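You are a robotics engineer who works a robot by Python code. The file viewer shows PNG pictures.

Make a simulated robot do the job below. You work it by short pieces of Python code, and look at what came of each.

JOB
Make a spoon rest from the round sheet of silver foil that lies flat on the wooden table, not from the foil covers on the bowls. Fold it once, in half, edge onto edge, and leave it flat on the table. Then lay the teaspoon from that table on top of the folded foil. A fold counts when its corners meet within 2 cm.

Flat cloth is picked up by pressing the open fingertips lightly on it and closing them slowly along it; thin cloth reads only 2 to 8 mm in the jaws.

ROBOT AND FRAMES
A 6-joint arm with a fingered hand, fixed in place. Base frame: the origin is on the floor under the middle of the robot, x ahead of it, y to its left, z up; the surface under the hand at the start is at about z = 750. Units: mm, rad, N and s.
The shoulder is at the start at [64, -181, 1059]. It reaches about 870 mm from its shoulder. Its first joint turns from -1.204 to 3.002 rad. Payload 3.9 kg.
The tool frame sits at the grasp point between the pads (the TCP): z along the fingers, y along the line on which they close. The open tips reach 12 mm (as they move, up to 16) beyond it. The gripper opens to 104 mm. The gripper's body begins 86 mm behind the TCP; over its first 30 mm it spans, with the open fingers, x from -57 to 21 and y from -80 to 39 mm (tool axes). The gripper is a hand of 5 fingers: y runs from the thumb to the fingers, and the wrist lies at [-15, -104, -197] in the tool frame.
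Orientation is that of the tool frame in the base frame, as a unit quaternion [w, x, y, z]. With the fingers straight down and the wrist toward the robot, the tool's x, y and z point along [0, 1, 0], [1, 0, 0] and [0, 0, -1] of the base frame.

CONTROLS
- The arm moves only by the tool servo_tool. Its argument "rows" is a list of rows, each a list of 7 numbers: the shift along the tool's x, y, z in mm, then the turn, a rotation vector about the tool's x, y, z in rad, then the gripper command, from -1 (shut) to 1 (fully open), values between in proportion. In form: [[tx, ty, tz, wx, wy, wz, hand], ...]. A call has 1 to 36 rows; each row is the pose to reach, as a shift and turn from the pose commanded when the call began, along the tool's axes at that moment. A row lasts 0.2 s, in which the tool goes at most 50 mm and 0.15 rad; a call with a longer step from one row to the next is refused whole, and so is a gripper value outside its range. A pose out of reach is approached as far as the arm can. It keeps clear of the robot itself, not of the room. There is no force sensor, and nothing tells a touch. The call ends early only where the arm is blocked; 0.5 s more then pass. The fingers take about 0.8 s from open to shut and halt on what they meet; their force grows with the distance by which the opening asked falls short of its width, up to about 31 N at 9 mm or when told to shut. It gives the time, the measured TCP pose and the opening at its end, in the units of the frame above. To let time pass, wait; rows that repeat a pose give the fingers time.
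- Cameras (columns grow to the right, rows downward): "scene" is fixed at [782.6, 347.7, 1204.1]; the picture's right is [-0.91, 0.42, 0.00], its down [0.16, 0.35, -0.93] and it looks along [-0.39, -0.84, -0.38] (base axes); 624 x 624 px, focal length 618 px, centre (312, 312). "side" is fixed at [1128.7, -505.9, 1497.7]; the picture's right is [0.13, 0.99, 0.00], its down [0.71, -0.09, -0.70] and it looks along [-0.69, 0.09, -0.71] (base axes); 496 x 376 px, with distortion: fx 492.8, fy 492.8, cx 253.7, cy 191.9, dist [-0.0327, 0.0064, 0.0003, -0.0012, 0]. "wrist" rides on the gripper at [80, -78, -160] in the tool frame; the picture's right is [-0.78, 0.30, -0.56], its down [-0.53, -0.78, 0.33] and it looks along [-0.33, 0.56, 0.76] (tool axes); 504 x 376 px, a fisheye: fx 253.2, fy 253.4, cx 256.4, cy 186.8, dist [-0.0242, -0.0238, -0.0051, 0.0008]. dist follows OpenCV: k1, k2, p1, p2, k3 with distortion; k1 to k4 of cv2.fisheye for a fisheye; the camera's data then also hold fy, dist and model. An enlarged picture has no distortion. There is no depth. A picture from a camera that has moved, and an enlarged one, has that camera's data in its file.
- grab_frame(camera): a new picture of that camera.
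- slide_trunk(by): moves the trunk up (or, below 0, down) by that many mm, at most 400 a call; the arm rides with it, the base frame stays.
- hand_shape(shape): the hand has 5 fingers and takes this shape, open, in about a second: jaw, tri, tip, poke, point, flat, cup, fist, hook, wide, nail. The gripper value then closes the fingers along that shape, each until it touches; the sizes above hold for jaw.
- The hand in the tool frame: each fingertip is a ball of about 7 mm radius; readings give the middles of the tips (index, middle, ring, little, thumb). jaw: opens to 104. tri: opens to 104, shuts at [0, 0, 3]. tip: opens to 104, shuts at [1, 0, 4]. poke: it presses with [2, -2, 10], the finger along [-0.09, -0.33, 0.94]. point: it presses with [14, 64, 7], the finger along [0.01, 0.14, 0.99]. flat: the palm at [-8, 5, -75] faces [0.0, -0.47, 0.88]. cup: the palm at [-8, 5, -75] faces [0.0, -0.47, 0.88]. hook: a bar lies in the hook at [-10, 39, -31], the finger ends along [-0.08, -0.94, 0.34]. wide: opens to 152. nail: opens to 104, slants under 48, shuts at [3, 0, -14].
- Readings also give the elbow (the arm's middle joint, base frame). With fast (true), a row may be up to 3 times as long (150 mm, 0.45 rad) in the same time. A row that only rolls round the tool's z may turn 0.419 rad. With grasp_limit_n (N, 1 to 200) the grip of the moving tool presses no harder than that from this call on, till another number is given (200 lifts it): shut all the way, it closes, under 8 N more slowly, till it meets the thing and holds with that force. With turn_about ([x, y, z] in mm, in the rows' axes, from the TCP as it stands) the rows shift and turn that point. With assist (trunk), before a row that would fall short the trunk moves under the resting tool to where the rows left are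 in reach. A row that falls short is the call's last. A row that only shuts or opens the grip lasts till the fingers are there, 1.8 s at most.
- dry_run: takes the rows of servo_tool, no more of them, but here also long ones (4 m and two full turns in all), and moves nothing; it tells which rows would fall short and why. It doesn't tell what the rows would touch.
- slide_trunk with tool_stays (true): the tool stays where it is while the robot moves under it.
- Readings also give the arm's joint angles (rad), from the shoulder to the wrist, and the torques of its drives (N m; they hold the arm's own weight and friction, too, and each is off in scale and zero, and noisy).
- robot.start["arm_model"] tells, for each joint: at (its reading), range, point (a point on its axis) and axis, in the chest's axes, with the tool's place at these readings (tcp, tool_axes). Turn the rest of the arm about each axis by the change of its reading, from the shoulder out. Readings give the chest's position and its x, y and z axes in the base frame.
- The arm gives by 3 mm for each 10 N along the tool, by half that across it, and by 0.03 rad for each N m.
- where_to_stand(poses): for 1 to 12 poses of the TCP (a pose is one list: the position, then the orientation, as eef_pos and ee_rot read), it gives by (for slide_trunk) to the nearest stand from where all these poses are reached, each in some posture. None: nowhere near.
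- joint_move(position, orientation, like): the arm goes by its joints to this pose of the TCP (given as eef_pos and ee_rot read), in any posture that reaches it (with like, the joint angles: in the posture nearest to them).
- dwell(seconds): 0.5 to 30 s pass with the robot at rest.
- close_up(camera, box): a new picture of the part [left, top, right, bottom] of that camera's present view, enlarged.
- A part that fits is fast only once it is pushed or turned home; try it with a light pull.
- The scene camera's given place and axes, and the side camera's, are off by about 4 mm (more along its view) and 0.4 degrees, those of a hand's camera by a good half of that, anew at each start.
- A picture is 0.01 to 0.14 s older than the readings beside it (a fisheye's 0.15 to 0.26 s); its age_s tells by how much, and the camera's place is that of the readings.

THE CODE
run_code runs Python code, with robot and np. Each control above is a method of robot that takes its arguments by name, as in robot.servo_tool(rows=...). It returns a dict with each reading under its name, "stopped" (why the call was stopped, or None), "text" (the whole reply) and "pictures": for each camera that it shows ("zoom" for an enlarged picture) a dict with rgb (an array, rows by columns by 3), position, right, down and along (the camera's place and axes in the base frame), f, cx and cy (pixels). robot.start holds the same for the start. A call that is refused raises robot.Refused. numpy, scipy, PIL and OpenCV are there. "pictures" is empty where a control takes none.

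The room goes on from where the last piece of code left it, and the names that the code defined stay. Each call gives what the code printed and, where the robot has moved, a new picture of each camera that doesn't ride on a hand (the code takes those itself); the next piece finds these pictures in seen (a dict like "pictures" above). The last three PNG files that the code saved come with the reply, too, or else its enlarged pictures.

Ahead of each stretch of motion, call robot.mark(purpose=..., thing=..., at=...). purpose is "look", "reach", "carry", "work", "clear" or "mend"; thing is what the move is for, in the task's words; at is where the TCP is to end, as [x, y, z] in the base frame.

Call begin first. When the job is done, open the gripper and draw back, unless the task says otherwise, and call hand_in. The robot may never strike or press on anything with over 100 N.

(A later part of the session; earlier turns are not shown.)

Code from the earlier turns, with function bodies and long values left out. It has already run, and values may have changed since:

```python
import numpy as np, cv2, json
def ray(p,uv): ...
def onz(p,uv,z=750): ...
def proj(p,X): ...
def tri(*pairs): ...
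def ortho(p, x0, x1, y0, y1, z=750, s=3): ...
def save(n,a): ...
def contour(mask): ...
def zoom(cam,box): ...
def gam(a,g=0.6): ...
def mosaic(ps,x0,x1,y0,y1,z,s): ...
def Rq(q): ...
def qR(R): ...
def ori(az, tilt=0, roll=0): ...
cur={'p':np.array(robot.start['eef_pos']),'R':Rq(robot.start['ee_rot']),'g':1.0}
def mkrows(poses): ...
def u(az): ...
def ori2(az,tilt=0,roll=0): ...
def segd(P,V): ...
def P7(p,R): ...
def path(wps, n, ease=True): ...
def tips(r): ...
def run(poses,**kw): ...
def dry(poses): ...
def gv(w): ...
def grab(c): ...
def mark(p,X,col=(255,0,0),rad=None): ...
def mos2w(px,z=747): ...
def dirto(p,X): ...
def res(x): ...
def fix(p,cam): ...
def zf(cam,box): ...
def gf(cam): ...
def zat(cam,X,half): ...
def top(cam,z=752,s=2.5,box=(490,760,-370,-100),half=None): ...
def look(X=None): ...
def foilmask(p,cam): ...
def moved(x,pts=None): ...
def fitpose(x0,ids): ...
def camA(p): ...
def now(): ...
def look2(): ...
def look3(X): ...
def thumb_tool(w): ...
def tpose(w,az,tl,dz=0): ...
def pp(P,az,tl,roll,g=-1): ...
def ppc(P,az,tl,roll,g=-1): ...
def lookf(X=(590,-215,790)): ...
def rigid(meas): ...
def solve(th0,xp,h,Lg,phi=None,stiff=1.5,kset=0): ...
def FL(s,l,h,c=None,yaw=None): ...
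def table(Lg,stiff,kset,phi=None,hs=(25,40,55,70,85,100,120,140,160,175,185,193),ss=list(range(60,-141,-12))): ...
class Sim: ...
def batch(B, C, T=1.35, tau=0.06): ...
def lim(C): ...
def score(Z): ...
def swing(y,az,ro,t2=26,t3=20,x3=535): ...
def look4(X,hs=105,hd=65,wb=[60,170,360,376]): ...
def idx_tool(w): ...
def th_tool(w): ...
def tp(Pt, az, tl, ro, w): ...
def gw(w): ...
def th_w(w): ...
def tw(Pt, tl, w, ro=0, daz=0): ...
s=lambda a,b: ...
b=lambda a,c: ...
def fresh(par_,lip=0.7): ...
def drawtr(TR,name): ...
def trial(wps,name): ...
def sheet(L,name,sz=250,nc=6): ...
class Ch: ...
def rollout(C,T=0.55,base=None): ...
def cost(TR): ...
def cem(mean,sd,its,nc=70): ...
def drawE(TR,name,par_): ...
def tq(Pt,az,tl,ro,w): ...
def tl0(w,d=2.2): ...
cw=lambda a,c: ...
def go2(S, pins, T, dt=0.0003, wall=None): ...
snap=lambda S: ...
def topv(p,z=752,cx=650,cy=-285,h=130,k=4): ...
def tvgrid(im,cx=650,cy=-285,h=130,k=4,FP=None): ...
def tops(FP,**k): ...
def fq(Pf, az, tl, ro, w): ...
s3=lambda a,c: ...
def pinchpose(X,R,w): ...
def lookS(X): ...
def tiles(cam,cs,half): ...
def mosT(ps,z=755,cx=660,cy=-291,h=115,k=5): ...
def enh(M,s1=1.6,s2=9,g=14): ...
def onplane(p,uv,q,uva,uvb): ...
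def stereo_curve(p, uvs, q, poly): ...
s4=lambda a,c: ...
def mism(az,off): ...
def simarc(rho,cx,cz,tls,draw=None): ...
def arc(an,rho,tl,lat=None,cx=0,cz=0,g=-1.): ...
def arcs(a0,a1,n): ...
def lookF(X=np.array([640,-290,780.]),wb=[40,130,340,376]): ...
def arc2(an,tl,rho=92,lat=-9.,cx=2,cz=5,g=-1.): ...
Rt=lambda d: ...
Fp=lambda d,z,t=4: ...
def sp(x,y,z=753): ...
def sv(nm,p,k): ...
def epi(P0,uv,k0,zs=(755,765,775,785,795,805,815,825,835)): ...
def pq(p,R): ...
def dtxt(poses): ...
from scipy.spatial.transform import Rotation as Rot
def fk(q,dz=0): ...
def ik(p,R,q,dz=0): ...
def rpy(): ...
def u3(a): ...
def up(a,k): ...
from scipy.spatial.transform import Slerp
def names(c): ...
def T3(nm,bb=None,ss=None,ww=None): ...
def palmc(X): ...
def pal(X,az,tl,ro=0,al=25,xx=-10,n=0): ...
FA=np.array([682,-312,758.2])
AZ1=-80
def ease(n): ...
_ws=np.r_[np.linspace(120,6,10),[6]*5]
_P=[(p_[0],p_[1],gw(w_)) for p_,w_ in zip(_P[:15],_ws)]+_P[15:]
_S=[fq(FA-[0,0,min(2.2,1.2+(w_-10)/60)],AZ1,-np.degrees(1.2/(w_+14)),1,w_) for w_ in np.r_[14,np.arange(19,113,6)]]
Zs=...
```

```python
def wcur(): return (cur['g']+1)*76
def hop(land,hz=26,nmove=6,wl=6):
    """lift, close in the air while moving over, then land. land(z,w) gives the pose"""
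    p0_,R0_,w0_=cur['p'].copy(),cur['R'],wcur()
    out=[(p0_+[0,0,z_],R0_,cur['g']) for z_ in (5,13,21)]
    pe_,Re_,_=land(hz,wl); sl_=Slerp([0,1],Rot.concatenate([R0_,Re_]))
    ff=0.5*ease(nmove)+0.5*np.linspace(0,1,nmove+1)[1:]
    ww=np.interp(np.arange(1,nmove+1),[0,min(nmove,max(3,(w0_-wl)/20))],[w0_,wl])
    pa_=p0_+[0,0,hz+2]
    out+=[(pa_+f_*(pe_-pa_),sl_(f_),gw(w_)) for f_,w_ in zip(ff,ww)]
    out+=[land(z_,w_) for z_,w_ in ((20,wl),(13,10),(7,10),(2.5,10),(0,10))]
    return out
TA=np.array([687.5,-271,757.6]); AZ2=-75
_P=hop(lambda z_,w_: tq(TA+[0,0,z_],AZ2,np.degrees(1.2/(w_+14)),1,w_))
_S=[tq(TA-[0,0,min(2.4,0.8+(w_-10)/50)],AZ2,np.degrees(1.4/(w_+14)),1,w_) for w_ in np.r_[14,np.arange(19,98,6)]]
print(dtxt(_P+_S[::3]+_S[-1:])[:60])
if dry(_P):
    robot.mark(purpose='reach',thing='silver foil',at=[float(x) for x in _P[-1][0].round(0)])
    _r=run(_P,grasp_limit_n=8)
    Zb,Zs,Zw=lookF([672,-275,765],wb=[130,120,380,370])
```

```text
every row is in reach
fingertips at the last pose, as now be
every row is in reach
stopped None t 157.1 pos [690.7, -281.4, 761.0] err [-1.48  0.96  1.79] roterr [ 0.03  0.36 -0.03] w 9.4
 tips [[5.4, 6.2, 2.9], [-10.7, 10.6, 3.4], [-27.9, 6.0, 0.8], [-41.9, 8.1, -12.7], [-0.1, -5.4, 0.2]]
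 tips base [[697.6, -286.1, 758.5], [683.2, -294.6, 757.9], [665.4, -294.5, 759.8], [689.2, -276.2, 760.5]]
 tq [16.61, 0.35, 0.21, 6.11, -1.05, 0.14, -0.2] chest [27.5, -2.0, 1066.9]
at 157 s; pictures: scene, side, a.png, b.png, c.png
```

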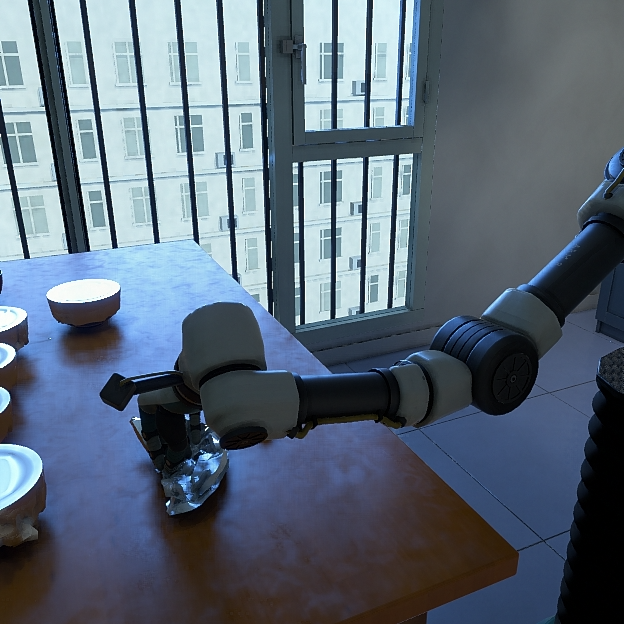

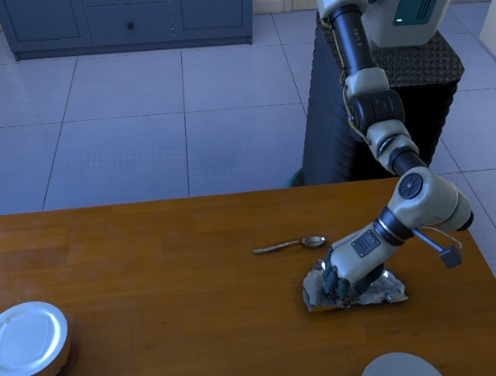

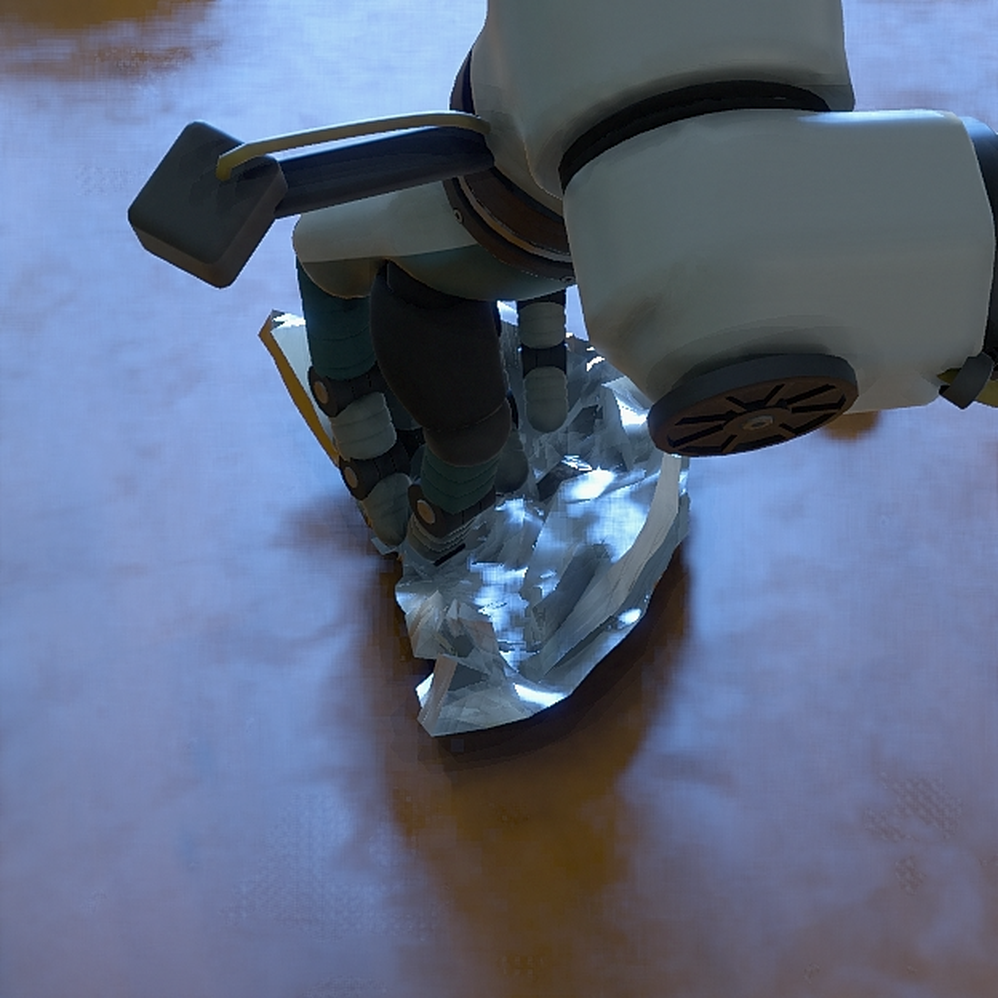

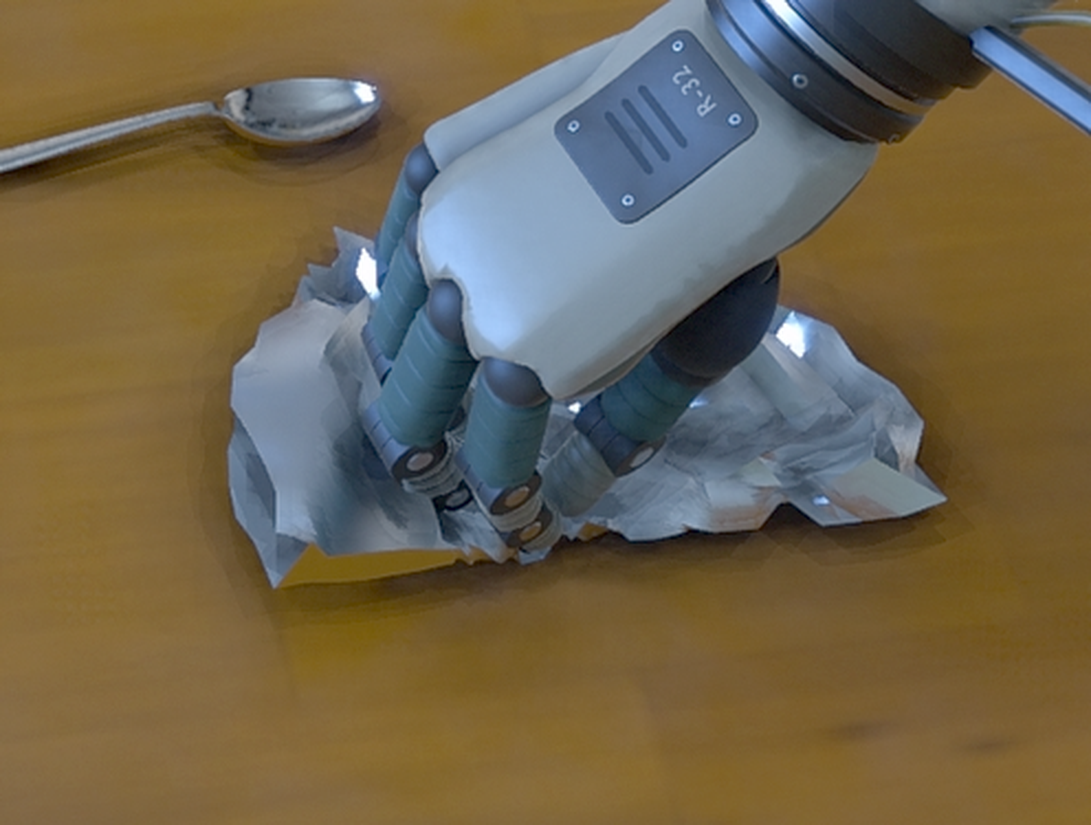

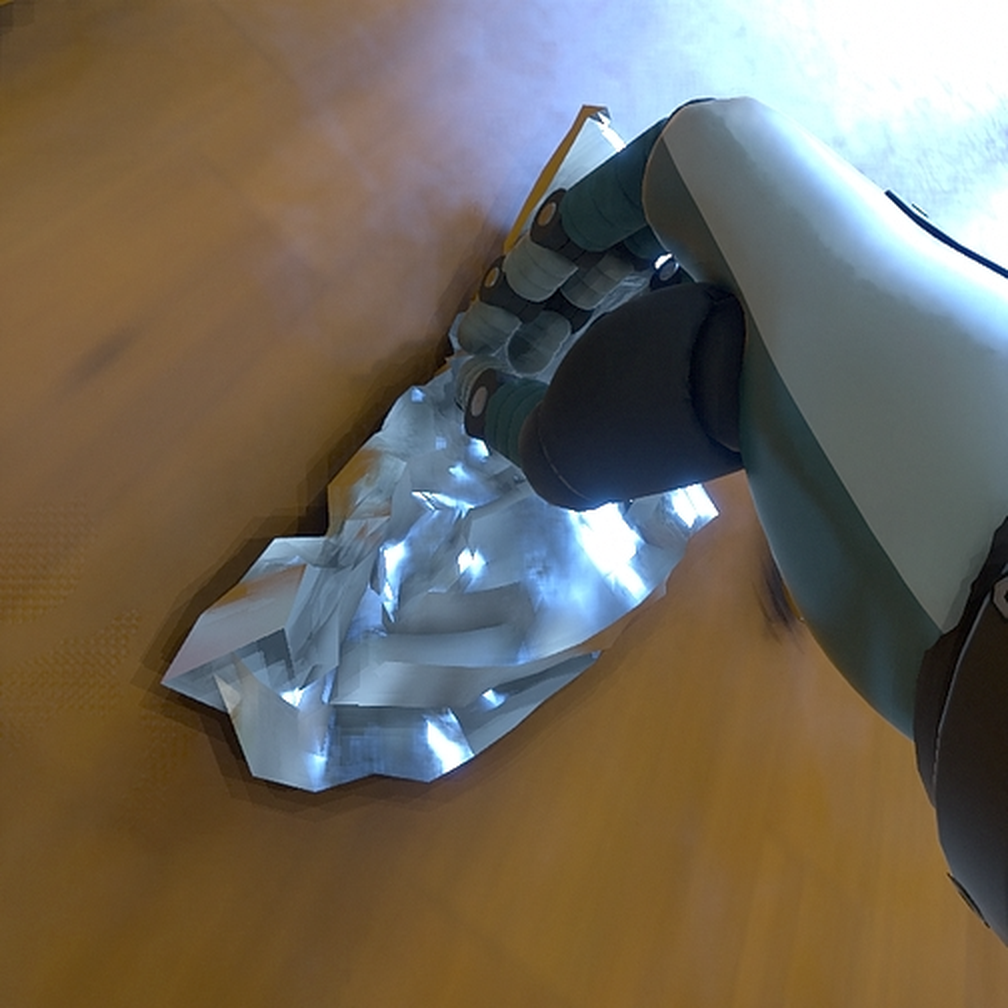

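```python
T3('right end',(272,310),(275,588),(606,107))
T3('right kink',(259,333),(313,543),(583,106))
T3('left end',(432,736),(946,499),(162,685))
T3('left a',(457,658),(873,458),(287,629))
T3('cr',(416,690),(822,525),(275,538))
T3('cr',(415,657),(760,530),(328,485))
T3('cr',(385,556),(530,562),(450,335))
for ss in [(460,560),(520,562),(560,540),(610,530),(635,542),(700,532),(760,530)]: print('crease',ss,np.ravel(onz(Zs,s(*ss),756)).round(0))
print(_r['text'])
```

```text
right end [ 719. -360.  788.] [2.1 5.5 3.5]
right kink [ 720. -349.  792.] [2.9 3.8 1. ]
left end [ 711. -183.  768.] [0.6 0.9 1.4]
left a [ 700. -200.  775.] [0.4 1.1 1.4]
cr [ 709. -213.  759.] [0.7 0.7 1.4]
cr [ 706. -229.  757.] [0.4 1.2 1.5]
cr [ 703. -286.  749.] [0.6 0.7 1.2]
crease (460, 560) [ 705. -305.  756.]
crease (520, 562) [ 708. -291.  756.]
crease (560, 540) [ 703. -279.  756.]
crease (610, 530) [ 702. -265.  756.]
crease (635, 542) [ 706. -260.  756.]
crease (700, 532) [ 705. -243.  756.]
crease (760, 530) [ 707. -228.  756.]
clock: 157.1
eef_pos: [690.7, -281.4, 761.0]
ee_rot: [0.023, 0.991, 0.131, 0.015]
grip_width: 9.4
shape: wide
fingertips: [[5.4, 6.2, 2.9], [-10.7, 10.6, 3.4], [-27.9, 6.0, 0.8], [-41.9, 8.1, -12.7], [-0.1, -5.4, 0.2]]
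joint angles: [1.119, -0.101, 0.0, 0.869, -0.74, -1.592, 1.3]
joint torques: [16.61, 0.35, 0.21, 6.11, -1.05, 0.14, -0.2]
elbow: [341.3, -148.1, 882.6]
joints allow a turn about the tool's z of: [0.349, -2.443]
trunk travel left (down, up): [-175.0, 282.0]
chest position: [27.5, -2.0, 1066.9]
chest axes: [[0.9782, 0.0003, -0.2078], [0.0, 1.0, 0.0017], [0.2078, -0.0016, 0.9782]]
at 157 s; pictures: none, as the robot has not moved
```

```python
_ws=np.r_[14,np.arange(19,98,6)]
_S=[tq(TA-[0,0,min(2.4,0.8+(w_-10)/50)],np.interp(w_,[10,40],[-75,-79]),np.degrees(1.4/(w_+14)),1,w_) for w_ in _ws]
if dry(_S):
    robot.mark(purpose='work',thing='silver foil',at=[float(x) for x in _S[-1][0].round(0)])
    _r=run(_S,grasp_limit_n=8)
    Zb,Zs,Zw=lookF([672,-275,765],wb=[130,120,380,370])
```

```text
every row is in reach
stopped None t 161.3 pos [698.0, -323.8, 760.4] err [-1.68  1.55  3.5 ] roterr [-0.44  0.27  0.21] w 104.6
 tips [[6.1, 48.1, 5.5], [-10.9, 59.7, 2.4], [-28.0, 52.2, 0.6], [-42.7, 52.3, -17.1], [-0.4, -59.4, 0.9]]
 tips base [[713.1, -370.0, 756.0], [698.5, -384.5, 759.0], [680.3, -380.3, 760.2], [686.5, -265.5, 758.3]]
 tq [14.45, 1.46, 0.35, 5.17, -0.51, -0.13, -0.29] chest [26.9, -0.9, 1066.9]
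at 161 s; pictures: scene, side, a.png, b.png, c.png
```

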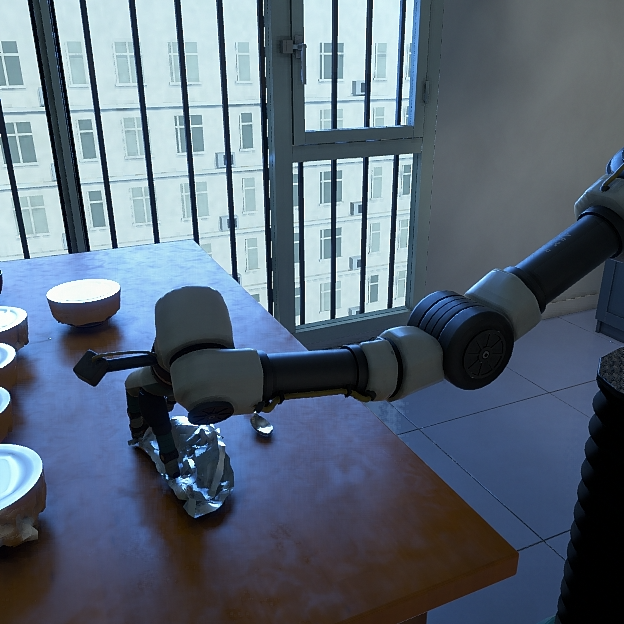

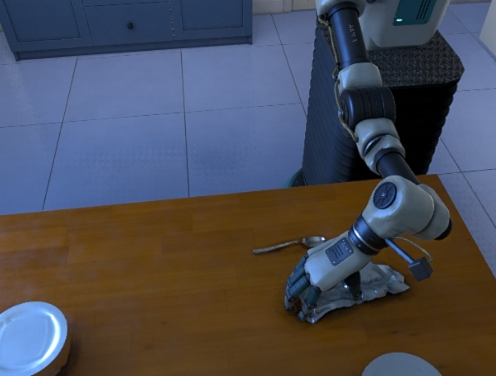

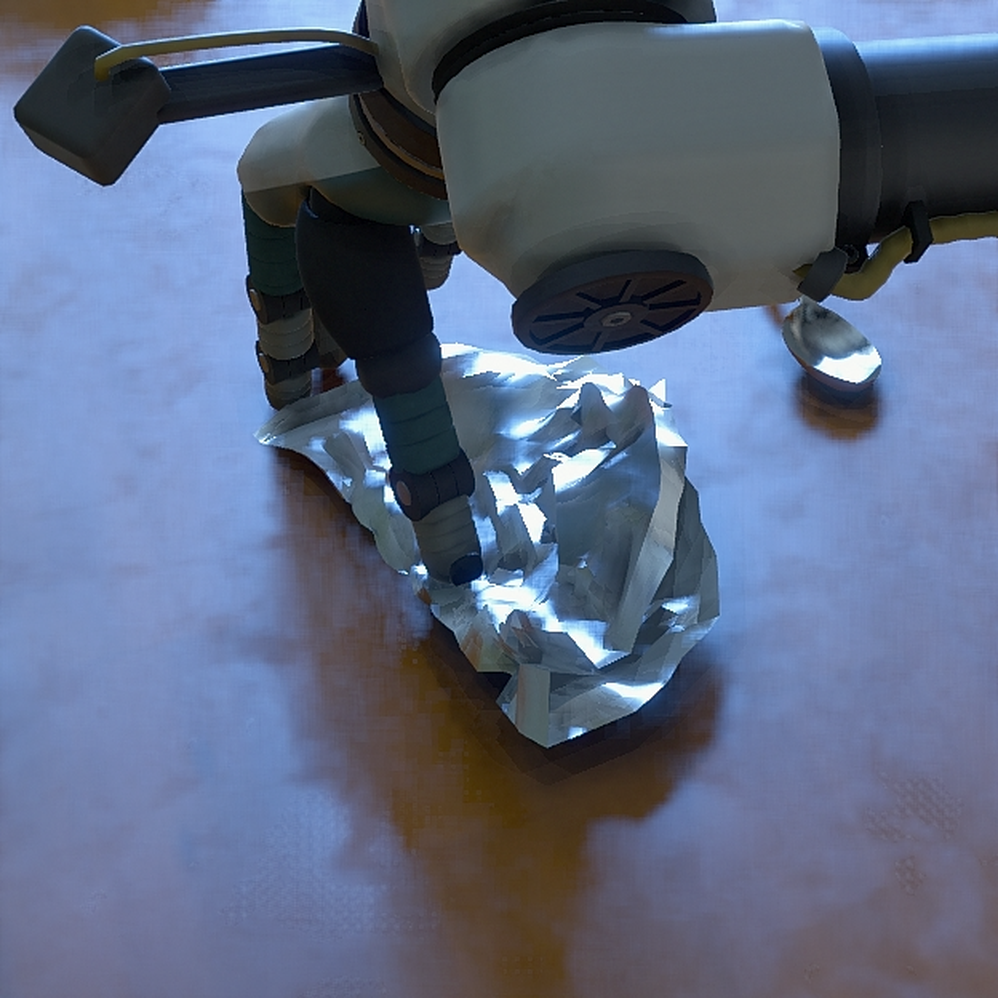

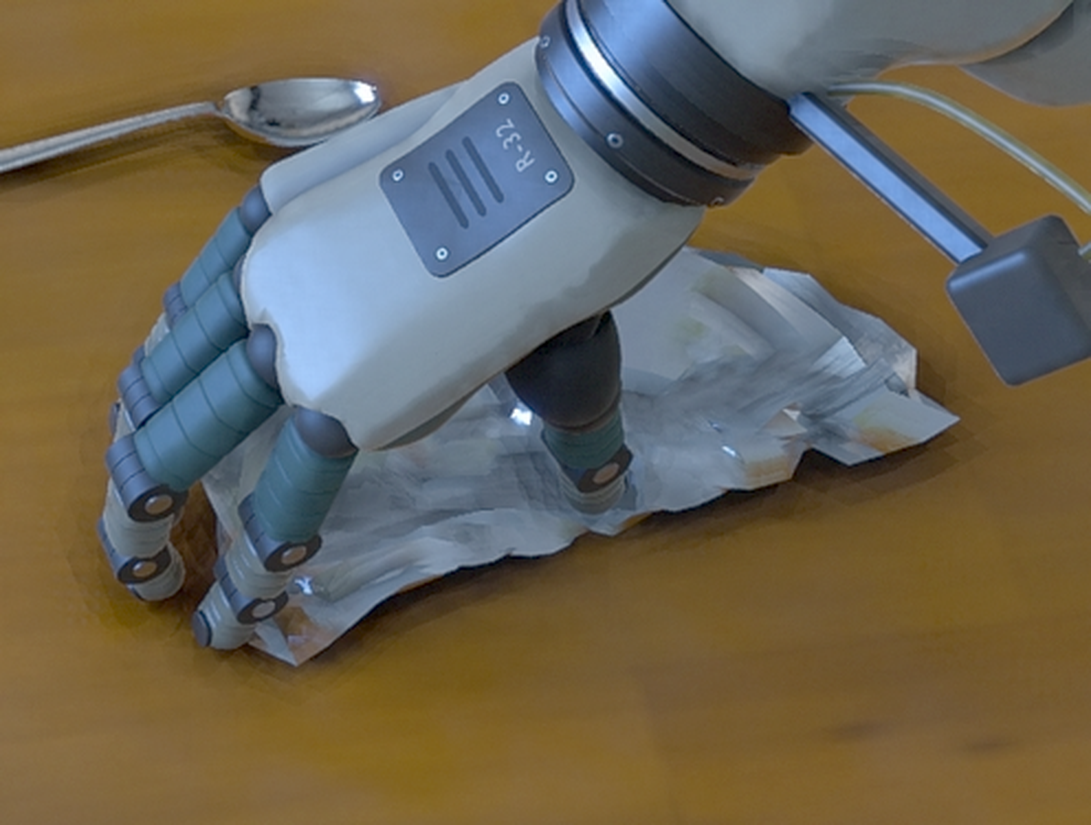

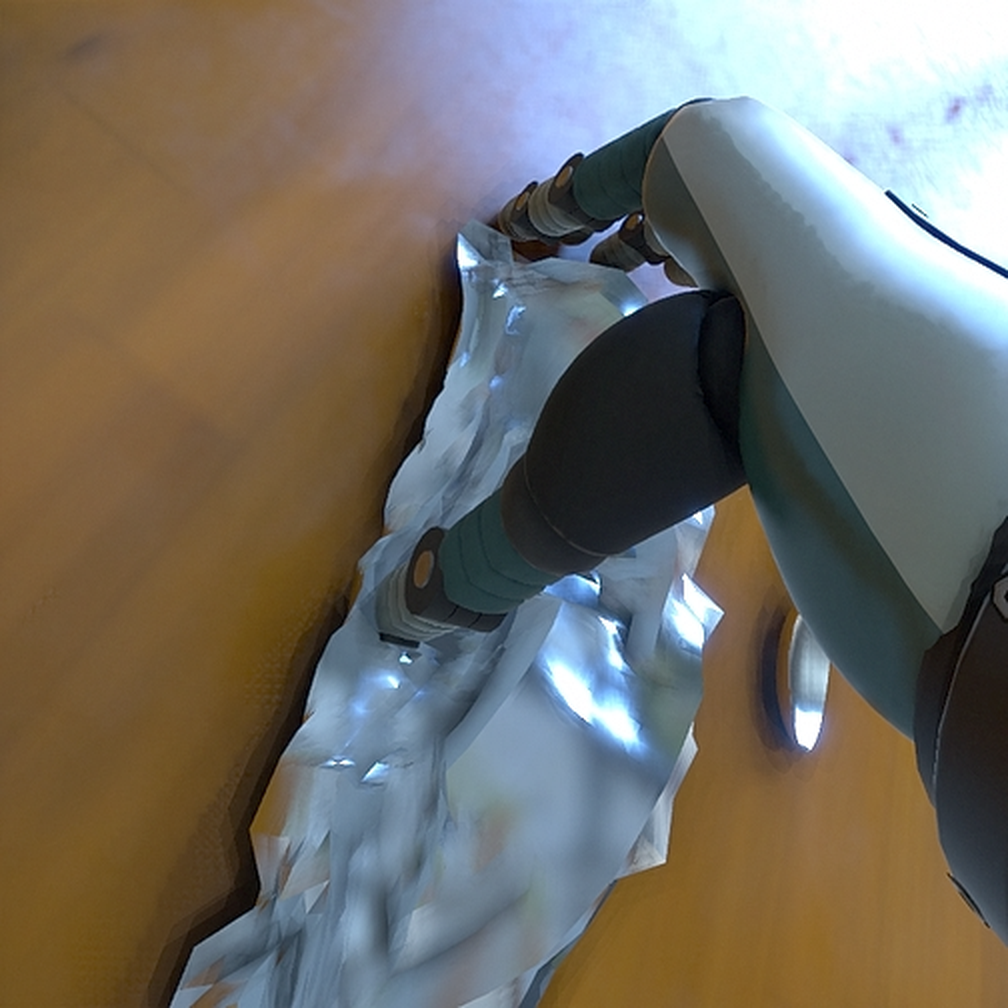

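```python
_p0,_R0,_w0=cur['p'].copy(),cur['R'],wcur()
_pe=np.array([590,-345,822.]); _sl=Slerp([0,1],Rot.concatenate([_R0,ori(-8,2,1)]))
_P=[(_p0+[0,0,z_],_R0,cur['g']) for z_ in (4,11,22)]
_f=0.6*ease(11)+0.4*np.linspace(0,1,12)[1:]
_zz=np.interp(_f,[0,.1,.3,.6,1],[_p0[2]+30,_p0[2]+42,812,821,822])
_P+=[(np.r_[_p0[:2]+f_*(_pe[:2]-_p0[:2]),z_],_sl(f_),gw(w_)) for f_,z_,w_ in zip(_f,_zz,np.interp(np.arange(11),[0,6],[_w0-5,28]))]
if dry(_P):
    robot.mark(purpose='clear',thing='silver foil',at=[float(x) for x in _P[-1][0].round(0)])
    _r=run(_P,grasp_limit_n=8)
    Zw=zf('wrist',[150,60,330,240])
    Zb=zat('scene',np.array([672,-268,760.]),62); Zs=zat('side',np.array([672,-270,760.]),80)
    save('a.png',up(gam(Zb['rgb'],0.9),1.6));save('b.png',up(gam(Zs['rgb']),2.2));save('c.png',up(gam(Zw['rgb'],0.8),2))
```

```text
every row is in reach
stopped None t 165.2 pos [587.9, -344.8, 822.9] err [-2.1  0.2  0.9] roterr [ 0.07  0.36 -0.27] w 26.6
 tips [[6.1, 20.8, 3.3], [-11.4, 20.8, 4.0], [-28.7, 22.0, 0.0], [-42.6, 24.3, -12.6], [0.6, -22.4, 2.8]]
 tips base [[609.4, -341.5, 820.5], [607.1, -358.8, 819.3], [605.9, -376.2, 823.0], [565.9, -341.1, 819.4]]
 tq [11.57, 6.89, 0.49, 6.41, -0.71, 0.83, -0.15] chest [28.2, -3.5, 1067.8]
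at 165 s; pictures: scene, side, a.png, b.png, c.png
```

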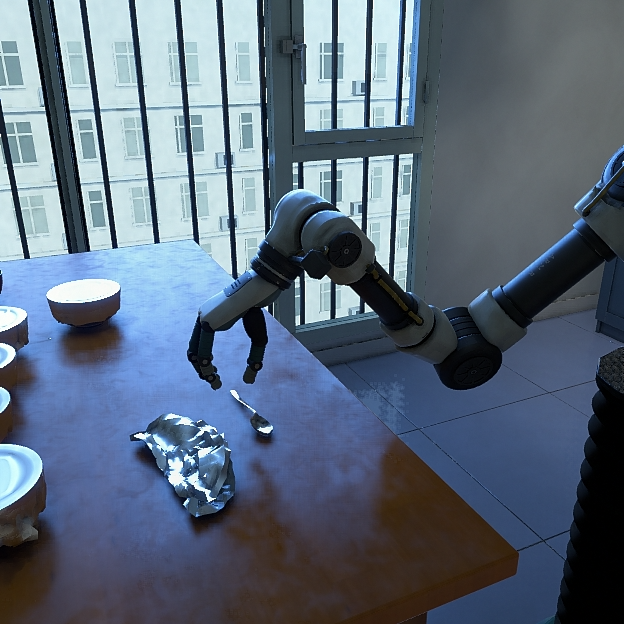

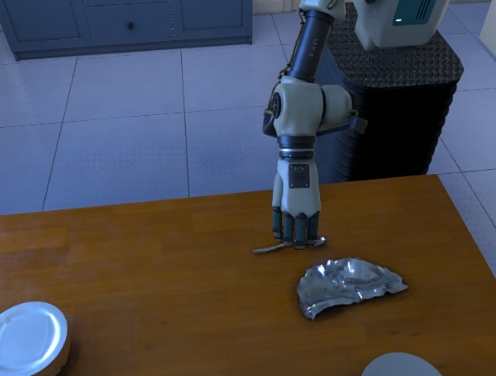

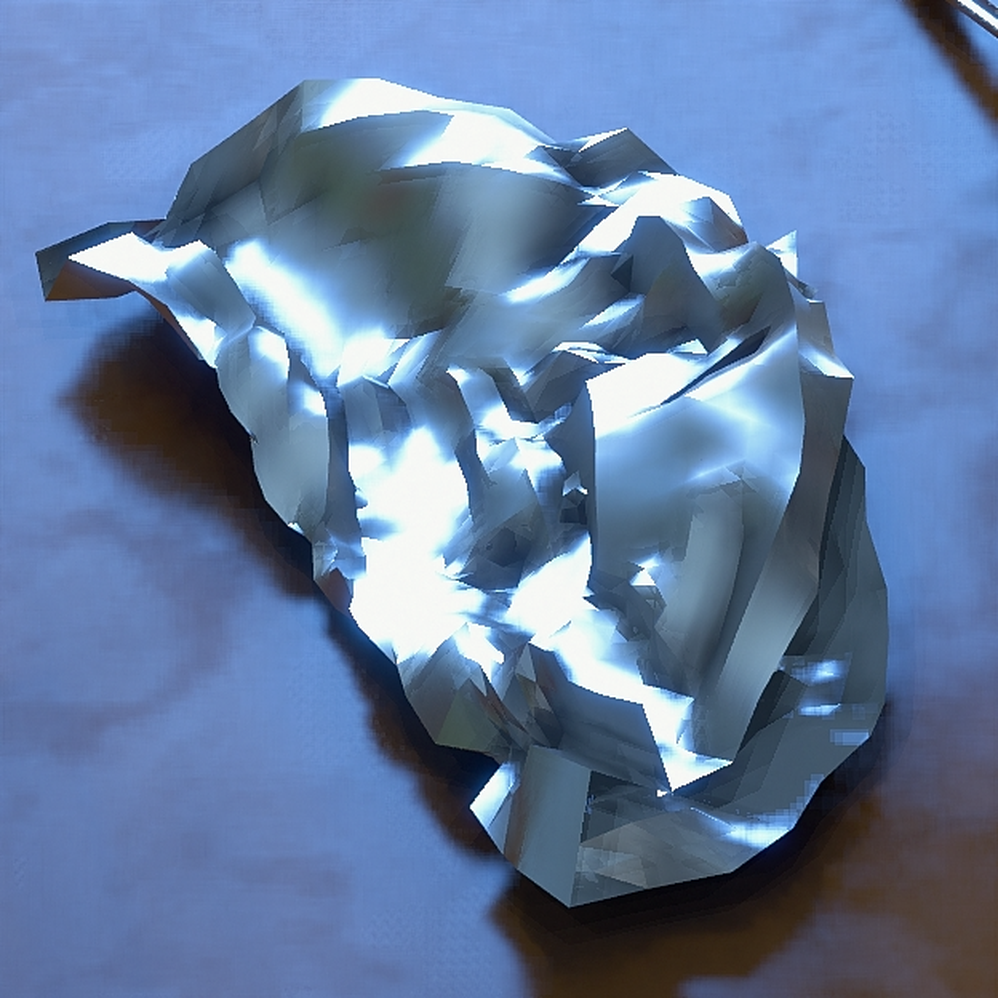

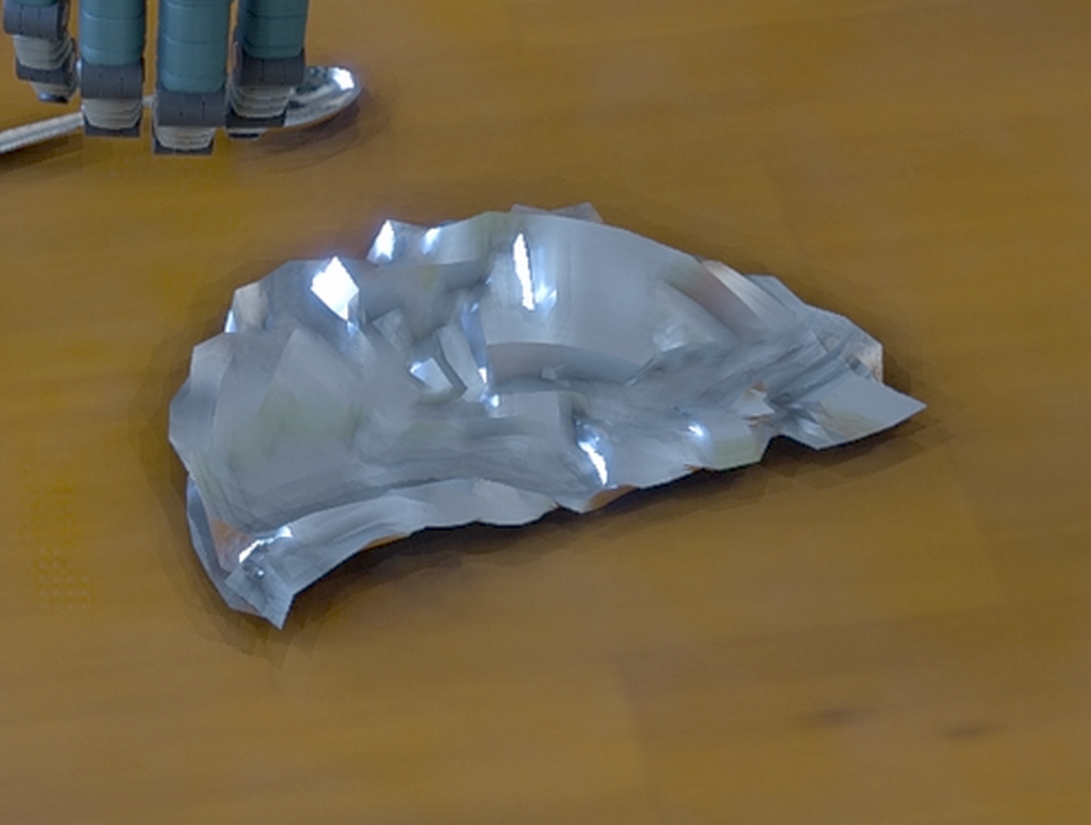

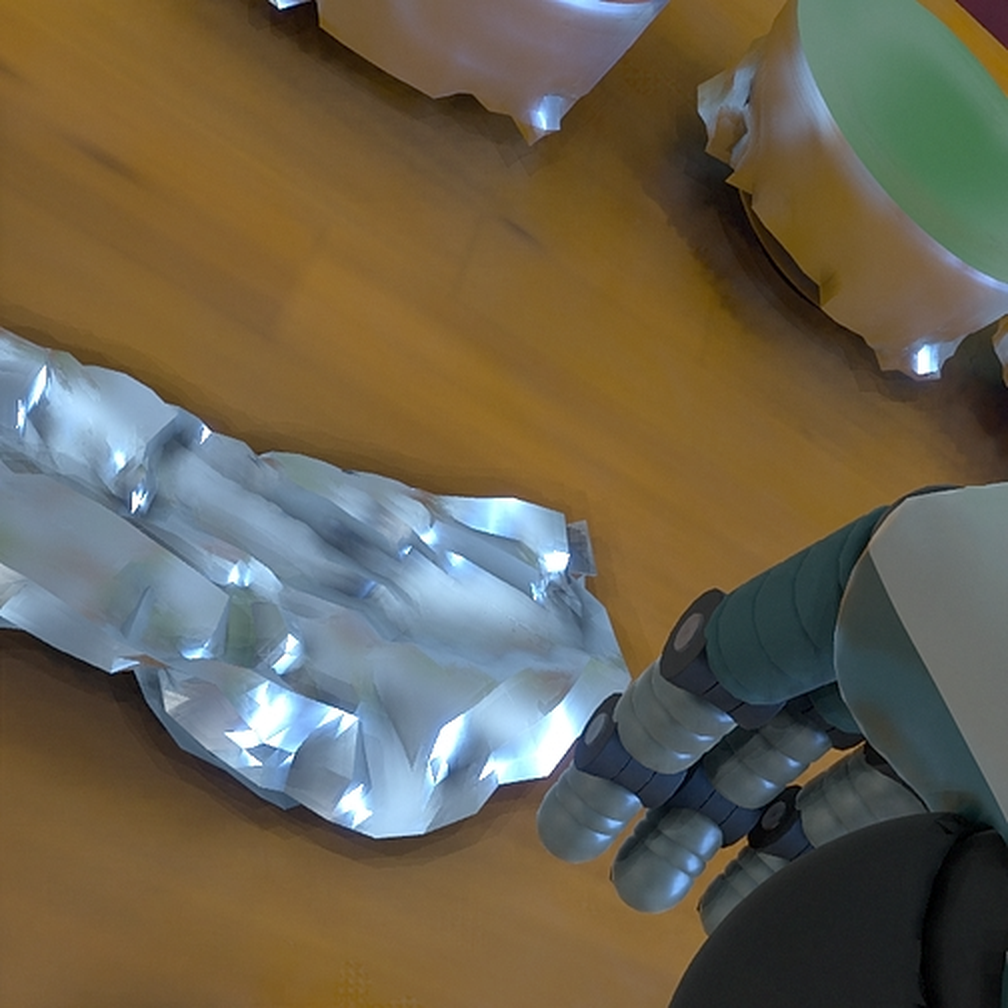

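```python
Zw=zf('wrist',[100,70,280,250]); save('c.png',up(gam(Zw['rgb'],0.8),2))
T3('right end',(36,252),(281,629))
T3('right end2',(45,300),(293,595))
T3('right a',(133,233),(226,580))
T3('right low',(107,222),(228,605))
T3('r1',(192,162),(190,475))
T3('r2',(303,80),(168,438))
T3('r3',(378,78),(170,400))
T3('r4',(510,108),(193,347))
T3('r5',(627,128),(235,290))
T3('r6',(725,193),(290,260))
T3('hem',(796,231),(388,220))
T3('ridge',(786,272),(490,213))
T3('m',(853,378),(513,205))
T3('ridge in',(588,380),(490,345))
T3('left end',(570,907),(927,405))
T3('left a',(590,768),(857,370))
T3('left b',(668,793),(850,365))
T3('left c',(733,760),(810,328))
T3('left low',(730,873),(882,345))
T3('left low2',(790,832),(848,315))
T3('left low3',(868,742),(775,277))
```

```text
right end [ 726. -353.  767.] [1.9 1.9]
right end2 [ 722. -347.  765.] [3.2 3.2]
right a [ 709. -362.  761.] [0.8 0.8]
right low [ 715. -363.  762.] [2.8 2.8]
r1 [ 693. -366.  773.] [5.7 5.7]
r2 [ 678. -371.  777.] [0.1 0.1]
r3 [ 666. -368.  776.] [0.2 0.2]
r4 [ 648. -358.  771.] [0.1 0.1]
r5 [ 632. -344.  771.] [0. 0.]
r6 [ 621. -326.  766.] [0.1 0.1]
hem [ 617. -299.  774.] [0. 0.]
ridge [ 625. -275.  783.] [0.1 0.1]
m [ 617. -264.  771.] [2.3 2.3]
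ridge in [ 655. -281.  769.] [0.4 0.4]
left end [ 686. -173.  765.] [0.1 0.1]
left a [ 678. -190.  772.] [0.2 0.2]
left b [ 670. -188.  765.] [1.6 1.6]
left c [ 658. -194.  763.] [0. 0.]
left low [ 664. -176.  760.] [0. 0.]
left low2 [ 654. -181.  760.] [0.5 0.5]
left low3 [ 639. -196.  758.] [0.3 0.3]
at 165 s; pictures: c.png
```

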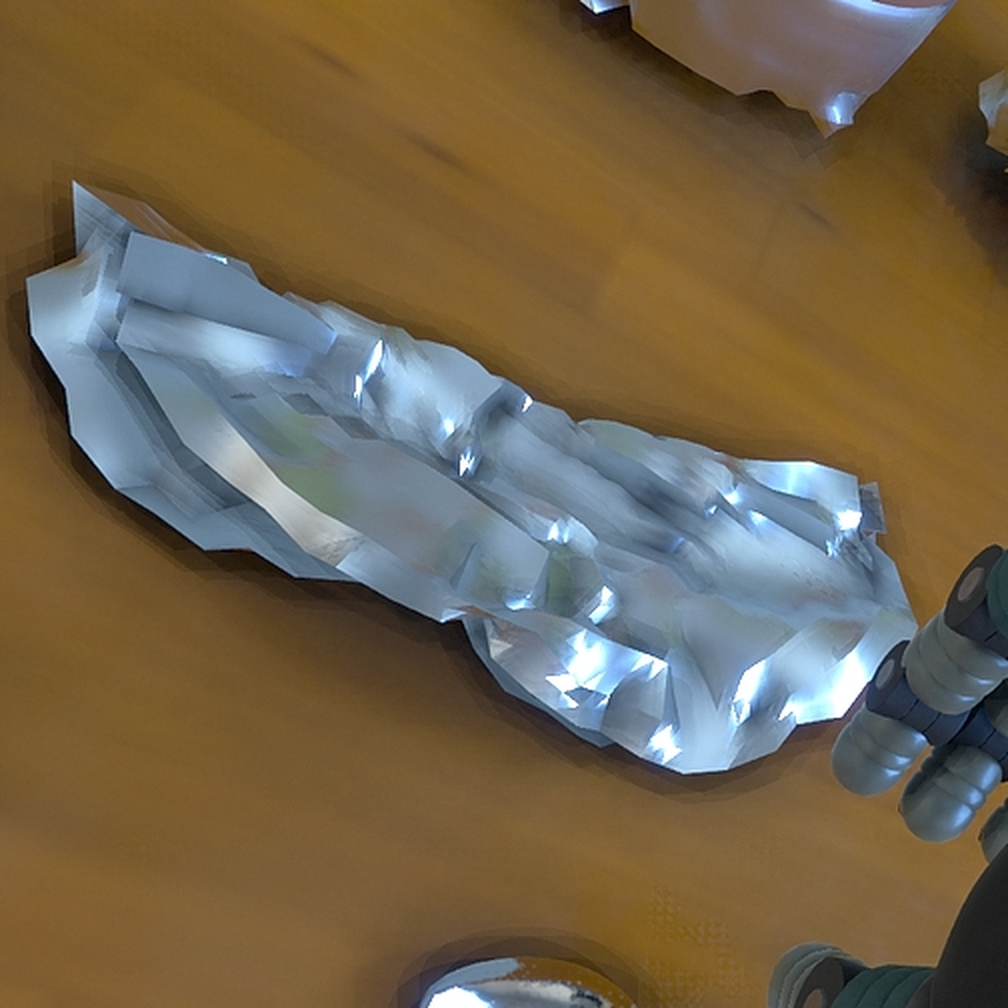

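```python
def tland(T,az): return lambda z_,w_: tq(np.array(T)+[0,0,z_],az,np.degrees(1.4/(w_+14)),1,w_)
def tstroke(T,az,wend,w0=12): return [tq(np.array(T)-[0,0,min(2.2,0.8+(w_-10)/50)],az,np.degrees(1.5/(w_+14)),1,w_) for w_ in np.r_[w0+4,np.arange(w0+9,wend+1,6)]]
TA=[627,-277,757.8]; AZ3=12
_L=tland(TA,AZ3); _pe,_Re,_=_L(42,8); _p0=cur['p'].copy(); _sl=Slerp([0,1],Rot.concatenate([cur['R'],_Re]))
_f=0.5*ease(7)+0.5*np.linspace(0,1,8)[1:]
_P=[(np.r_[_p0[:2]+f_*(_pe[:2]-_p0[:2]),_p0[2]+f_**2*(_pe[2]-_p0[2])],_sl(f_),gw(w_)) for f_,w_ in zip(_f,[16,8,8,8,8,8,8])]
_P+=[_L(z_,w_) for z_,w_ in ((33,12),(24,12),(15,12),(8,12),(3,12),(0,12))]
_P+=tstroke(TA,AZ3,88)
print(len(_P))
if dry(_P):
    robot.mark(purpose='work',thing='silver foil',at=[float(x) for x in _P[-1][0].round(0)])
    _r=run(_P,grasp_limit_n=8)
    Zb,Zs,Zw=lookF([672,-275,765],wb=[130,110,380,360])
```

```text
26
every row is in reach
stopped None t 170.9 pos [675.5, -266.0, 759.8] err [-2.66  0.21  2.45] roterr [ 0.16  0.15 -0.01] w 89.9
 tips [[6.4, 50.4, 4.2], [-10.9, 55.5, 3.1], [-27.6, 49.9, -0.3], [-43.1, 49.9, -14.5], [-0.3, -54.8, 3.0]]
 tips base [[723.5, -249.2, 756.3], [732.1, -265.0, 757.2], [730.1, -282.6, 760.1], [622.0, -277.6, 756.1]]
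 tq [13.16, 2.53, 0.35, 5.17, -0.53, 0.47, -0.22] chest [26.2, -1.9, 1067.2]
at 171 s; pictures: scene, side, a.png, b.png, c.png
```

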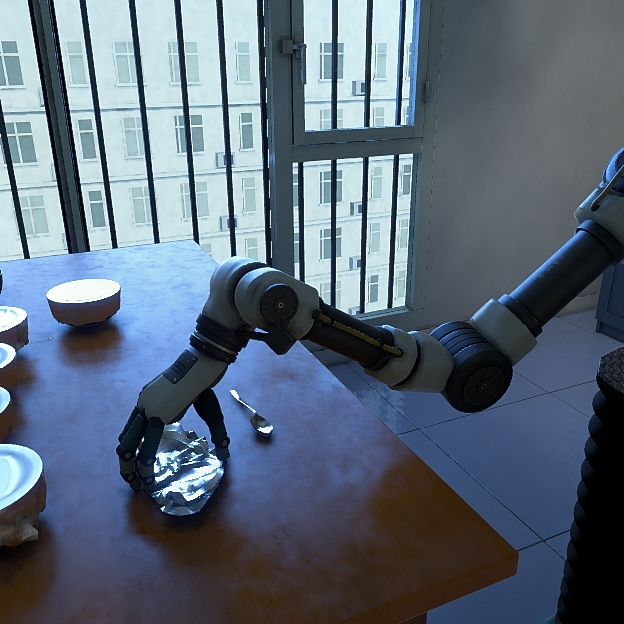

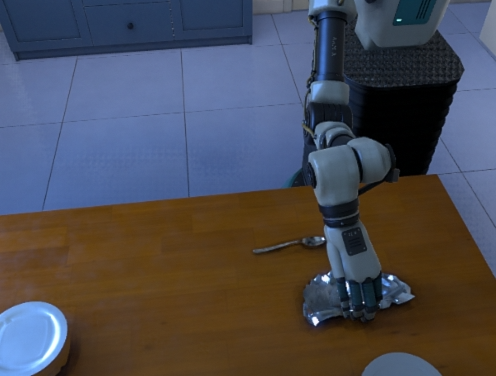

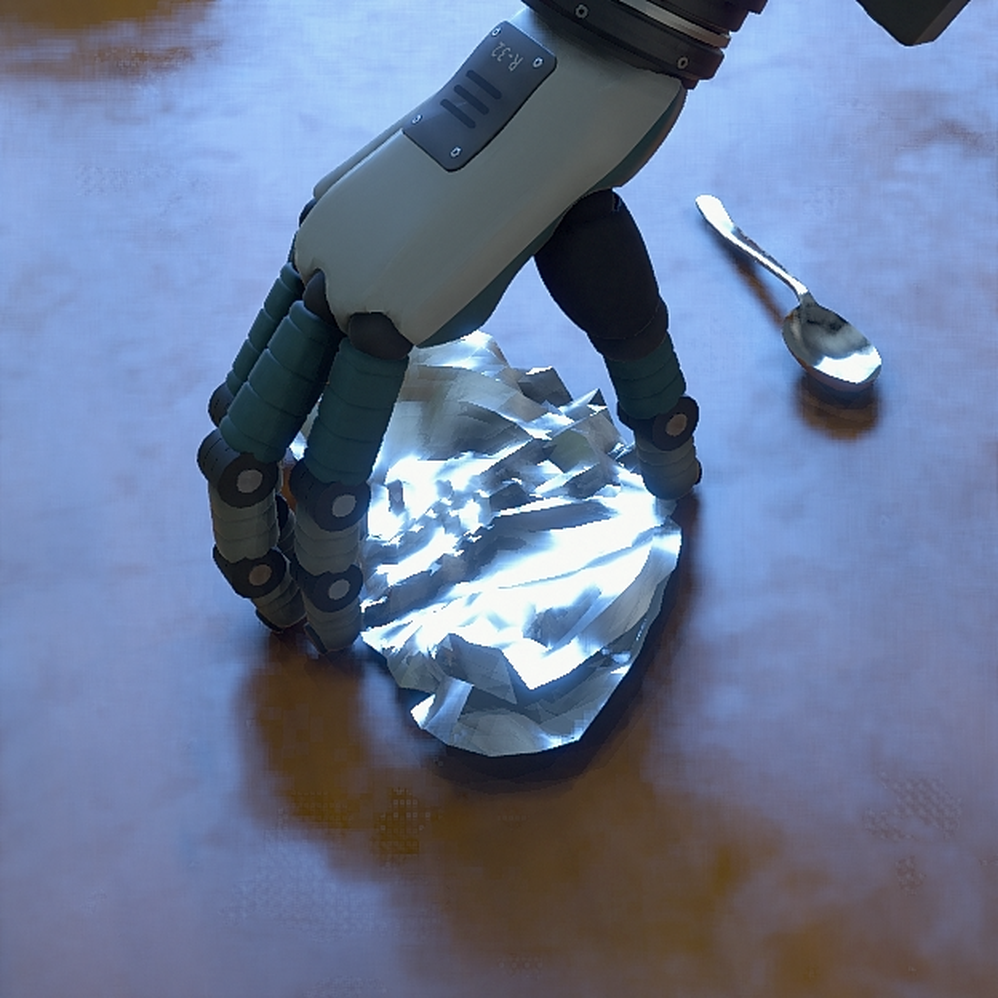

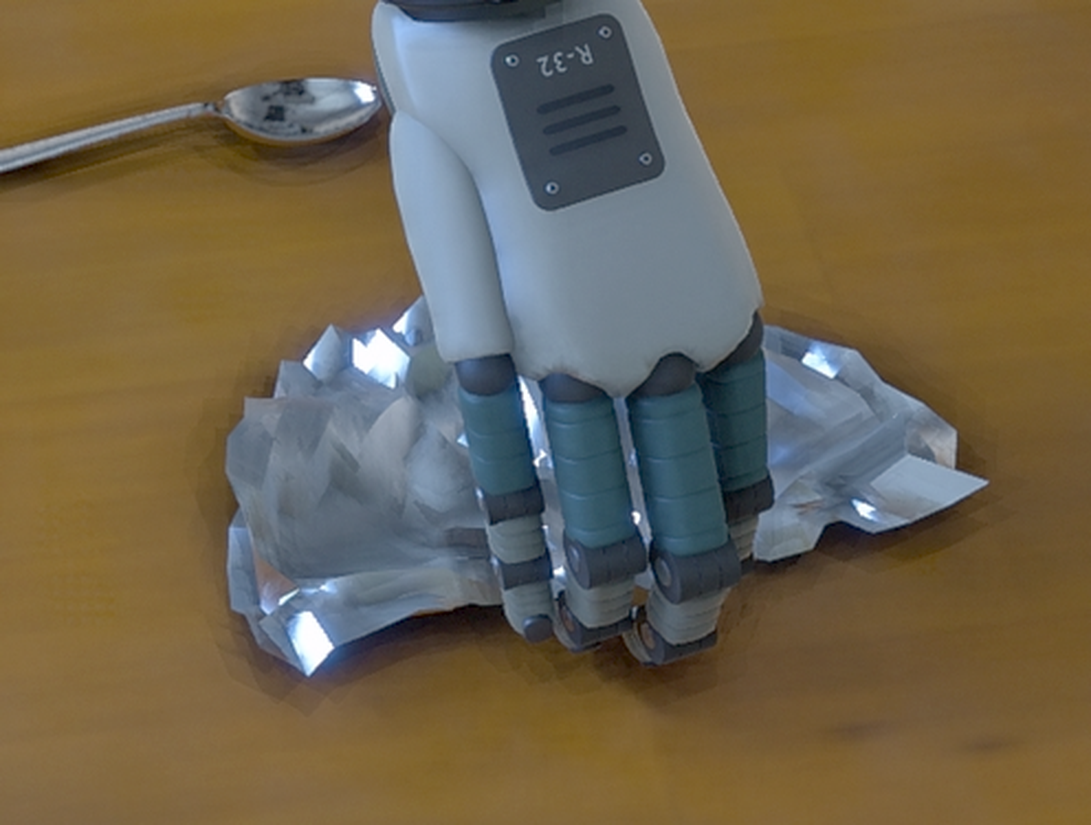

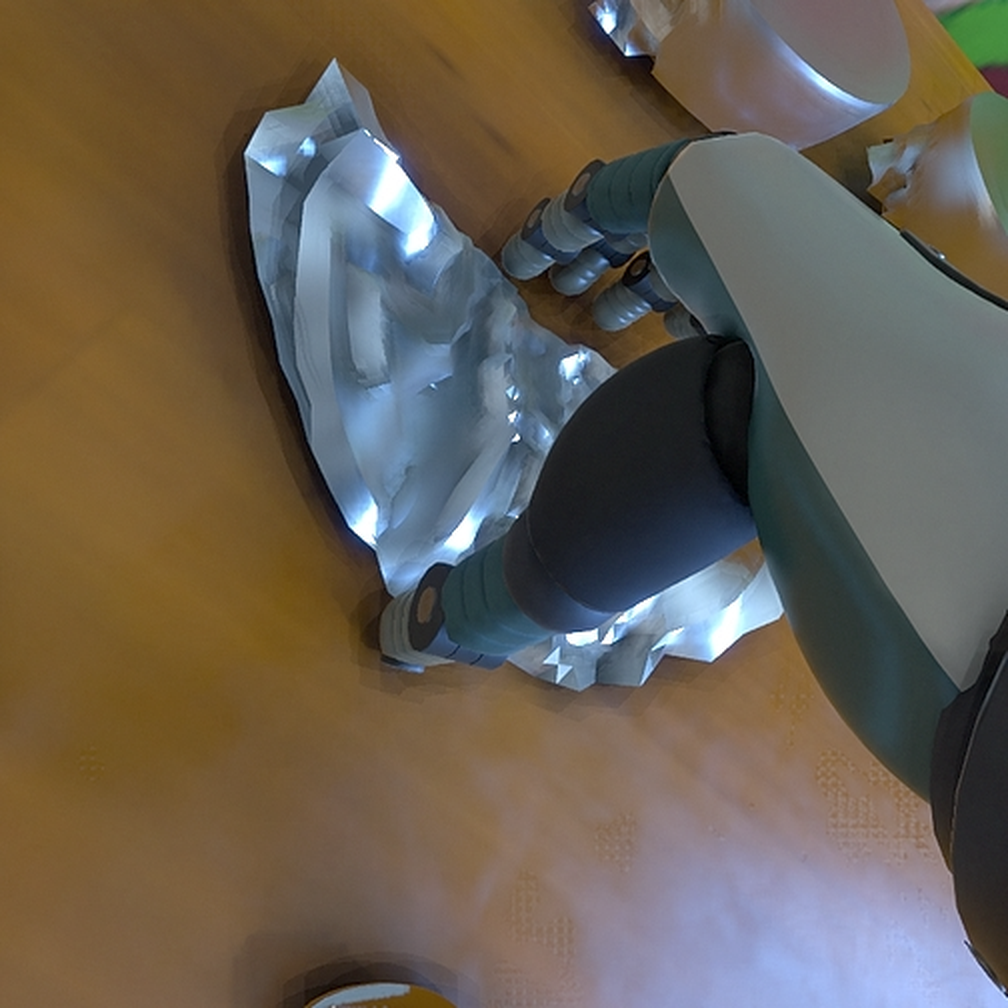

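```python
T3('r4',(483,332),(248,398),(713,661))
T3('r5',(552,368),(283,360),(640,686))
T3('r6',(598,389),(333,325),(580,690))
T3('left end',(452,750),(988,483),(335,58))
T3('left a',(474,684),(908,455),(362,128))
T3('left b',(520,702),None,(333,160))
T3('left c',(575,676),None,(303,195))
T3('left low',(580,740),(957,432),(268,111))
T3('left low2',(610,693),(922,402),(246,152))
T3('cr',(412,712),(872,533),(378,125))
T3('m',(682,530),None,(352,530))
for ss,z_ in [((307,675),760),((260,645),758),((232,607),757),((228,530),757),((228,435),772),((440,612),756),((500,604),756),((770,560),756)]: print(ss,np.ravel(onz(Zs,s(*ss),z_)).round(0))
for ww in [(525,300),(500,265),(560,345),(590,345),(470,240)]: print('crease',ww,np.ravel(onz(Zw,cw(*ww),755)).round(0))
```

```text
r4 [ 659. -351.  771.] [0.9 0.7 0.3]
r5 [ 643. -338.  762.] [1.7 0.8 1.2]
r6 [ 634. -322.  761.] [1.6 0.8 1. ]
left end [ 711. -173.  774.] [3.4 0.5 3.2]
left a [ 701. -191.  775.] [2.4 0.7 2. ]
left b [ 691. -190.  768.] [3.6 3.6]
left c [ 677. -192.  770.] [3.4 3.4]
left low [ 687. -171.  767.] [8.4 4.3 5.6]
left low2 [ 676. -178.  769.] [7.5 6.1 2.6]
cr [ 715. -198.  765.] [1.6 5.1 5.3]
m [ 630. -253.  757.] [1.7 1.7]
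(307, 675) [ 734. -352.  760.]
(260, 645) [ 723. -361.  758.]
(232, 607) [ 711. -365.  757.]
(228, 530) [ 689. -362.  757.]
(228, 435) [ 671. -359.  772.]
(440, 612) [ 719. -314.  756.]
(500, 604) [ 719. -299.  756.]
(770, 560) [ 715. -228.  756.]
crease (525, 300) [ 716. -258.  755.]
crease (500, 265) [ 719. -246.  755.]
crease (560, 345) [ 713. -276.  755.]
crease (590, 345) [ 721. -284.  755.]
crease (470, 240) [ 718. -234.  755.]
at 171 s; pictures: none, as the robot has not moved
```

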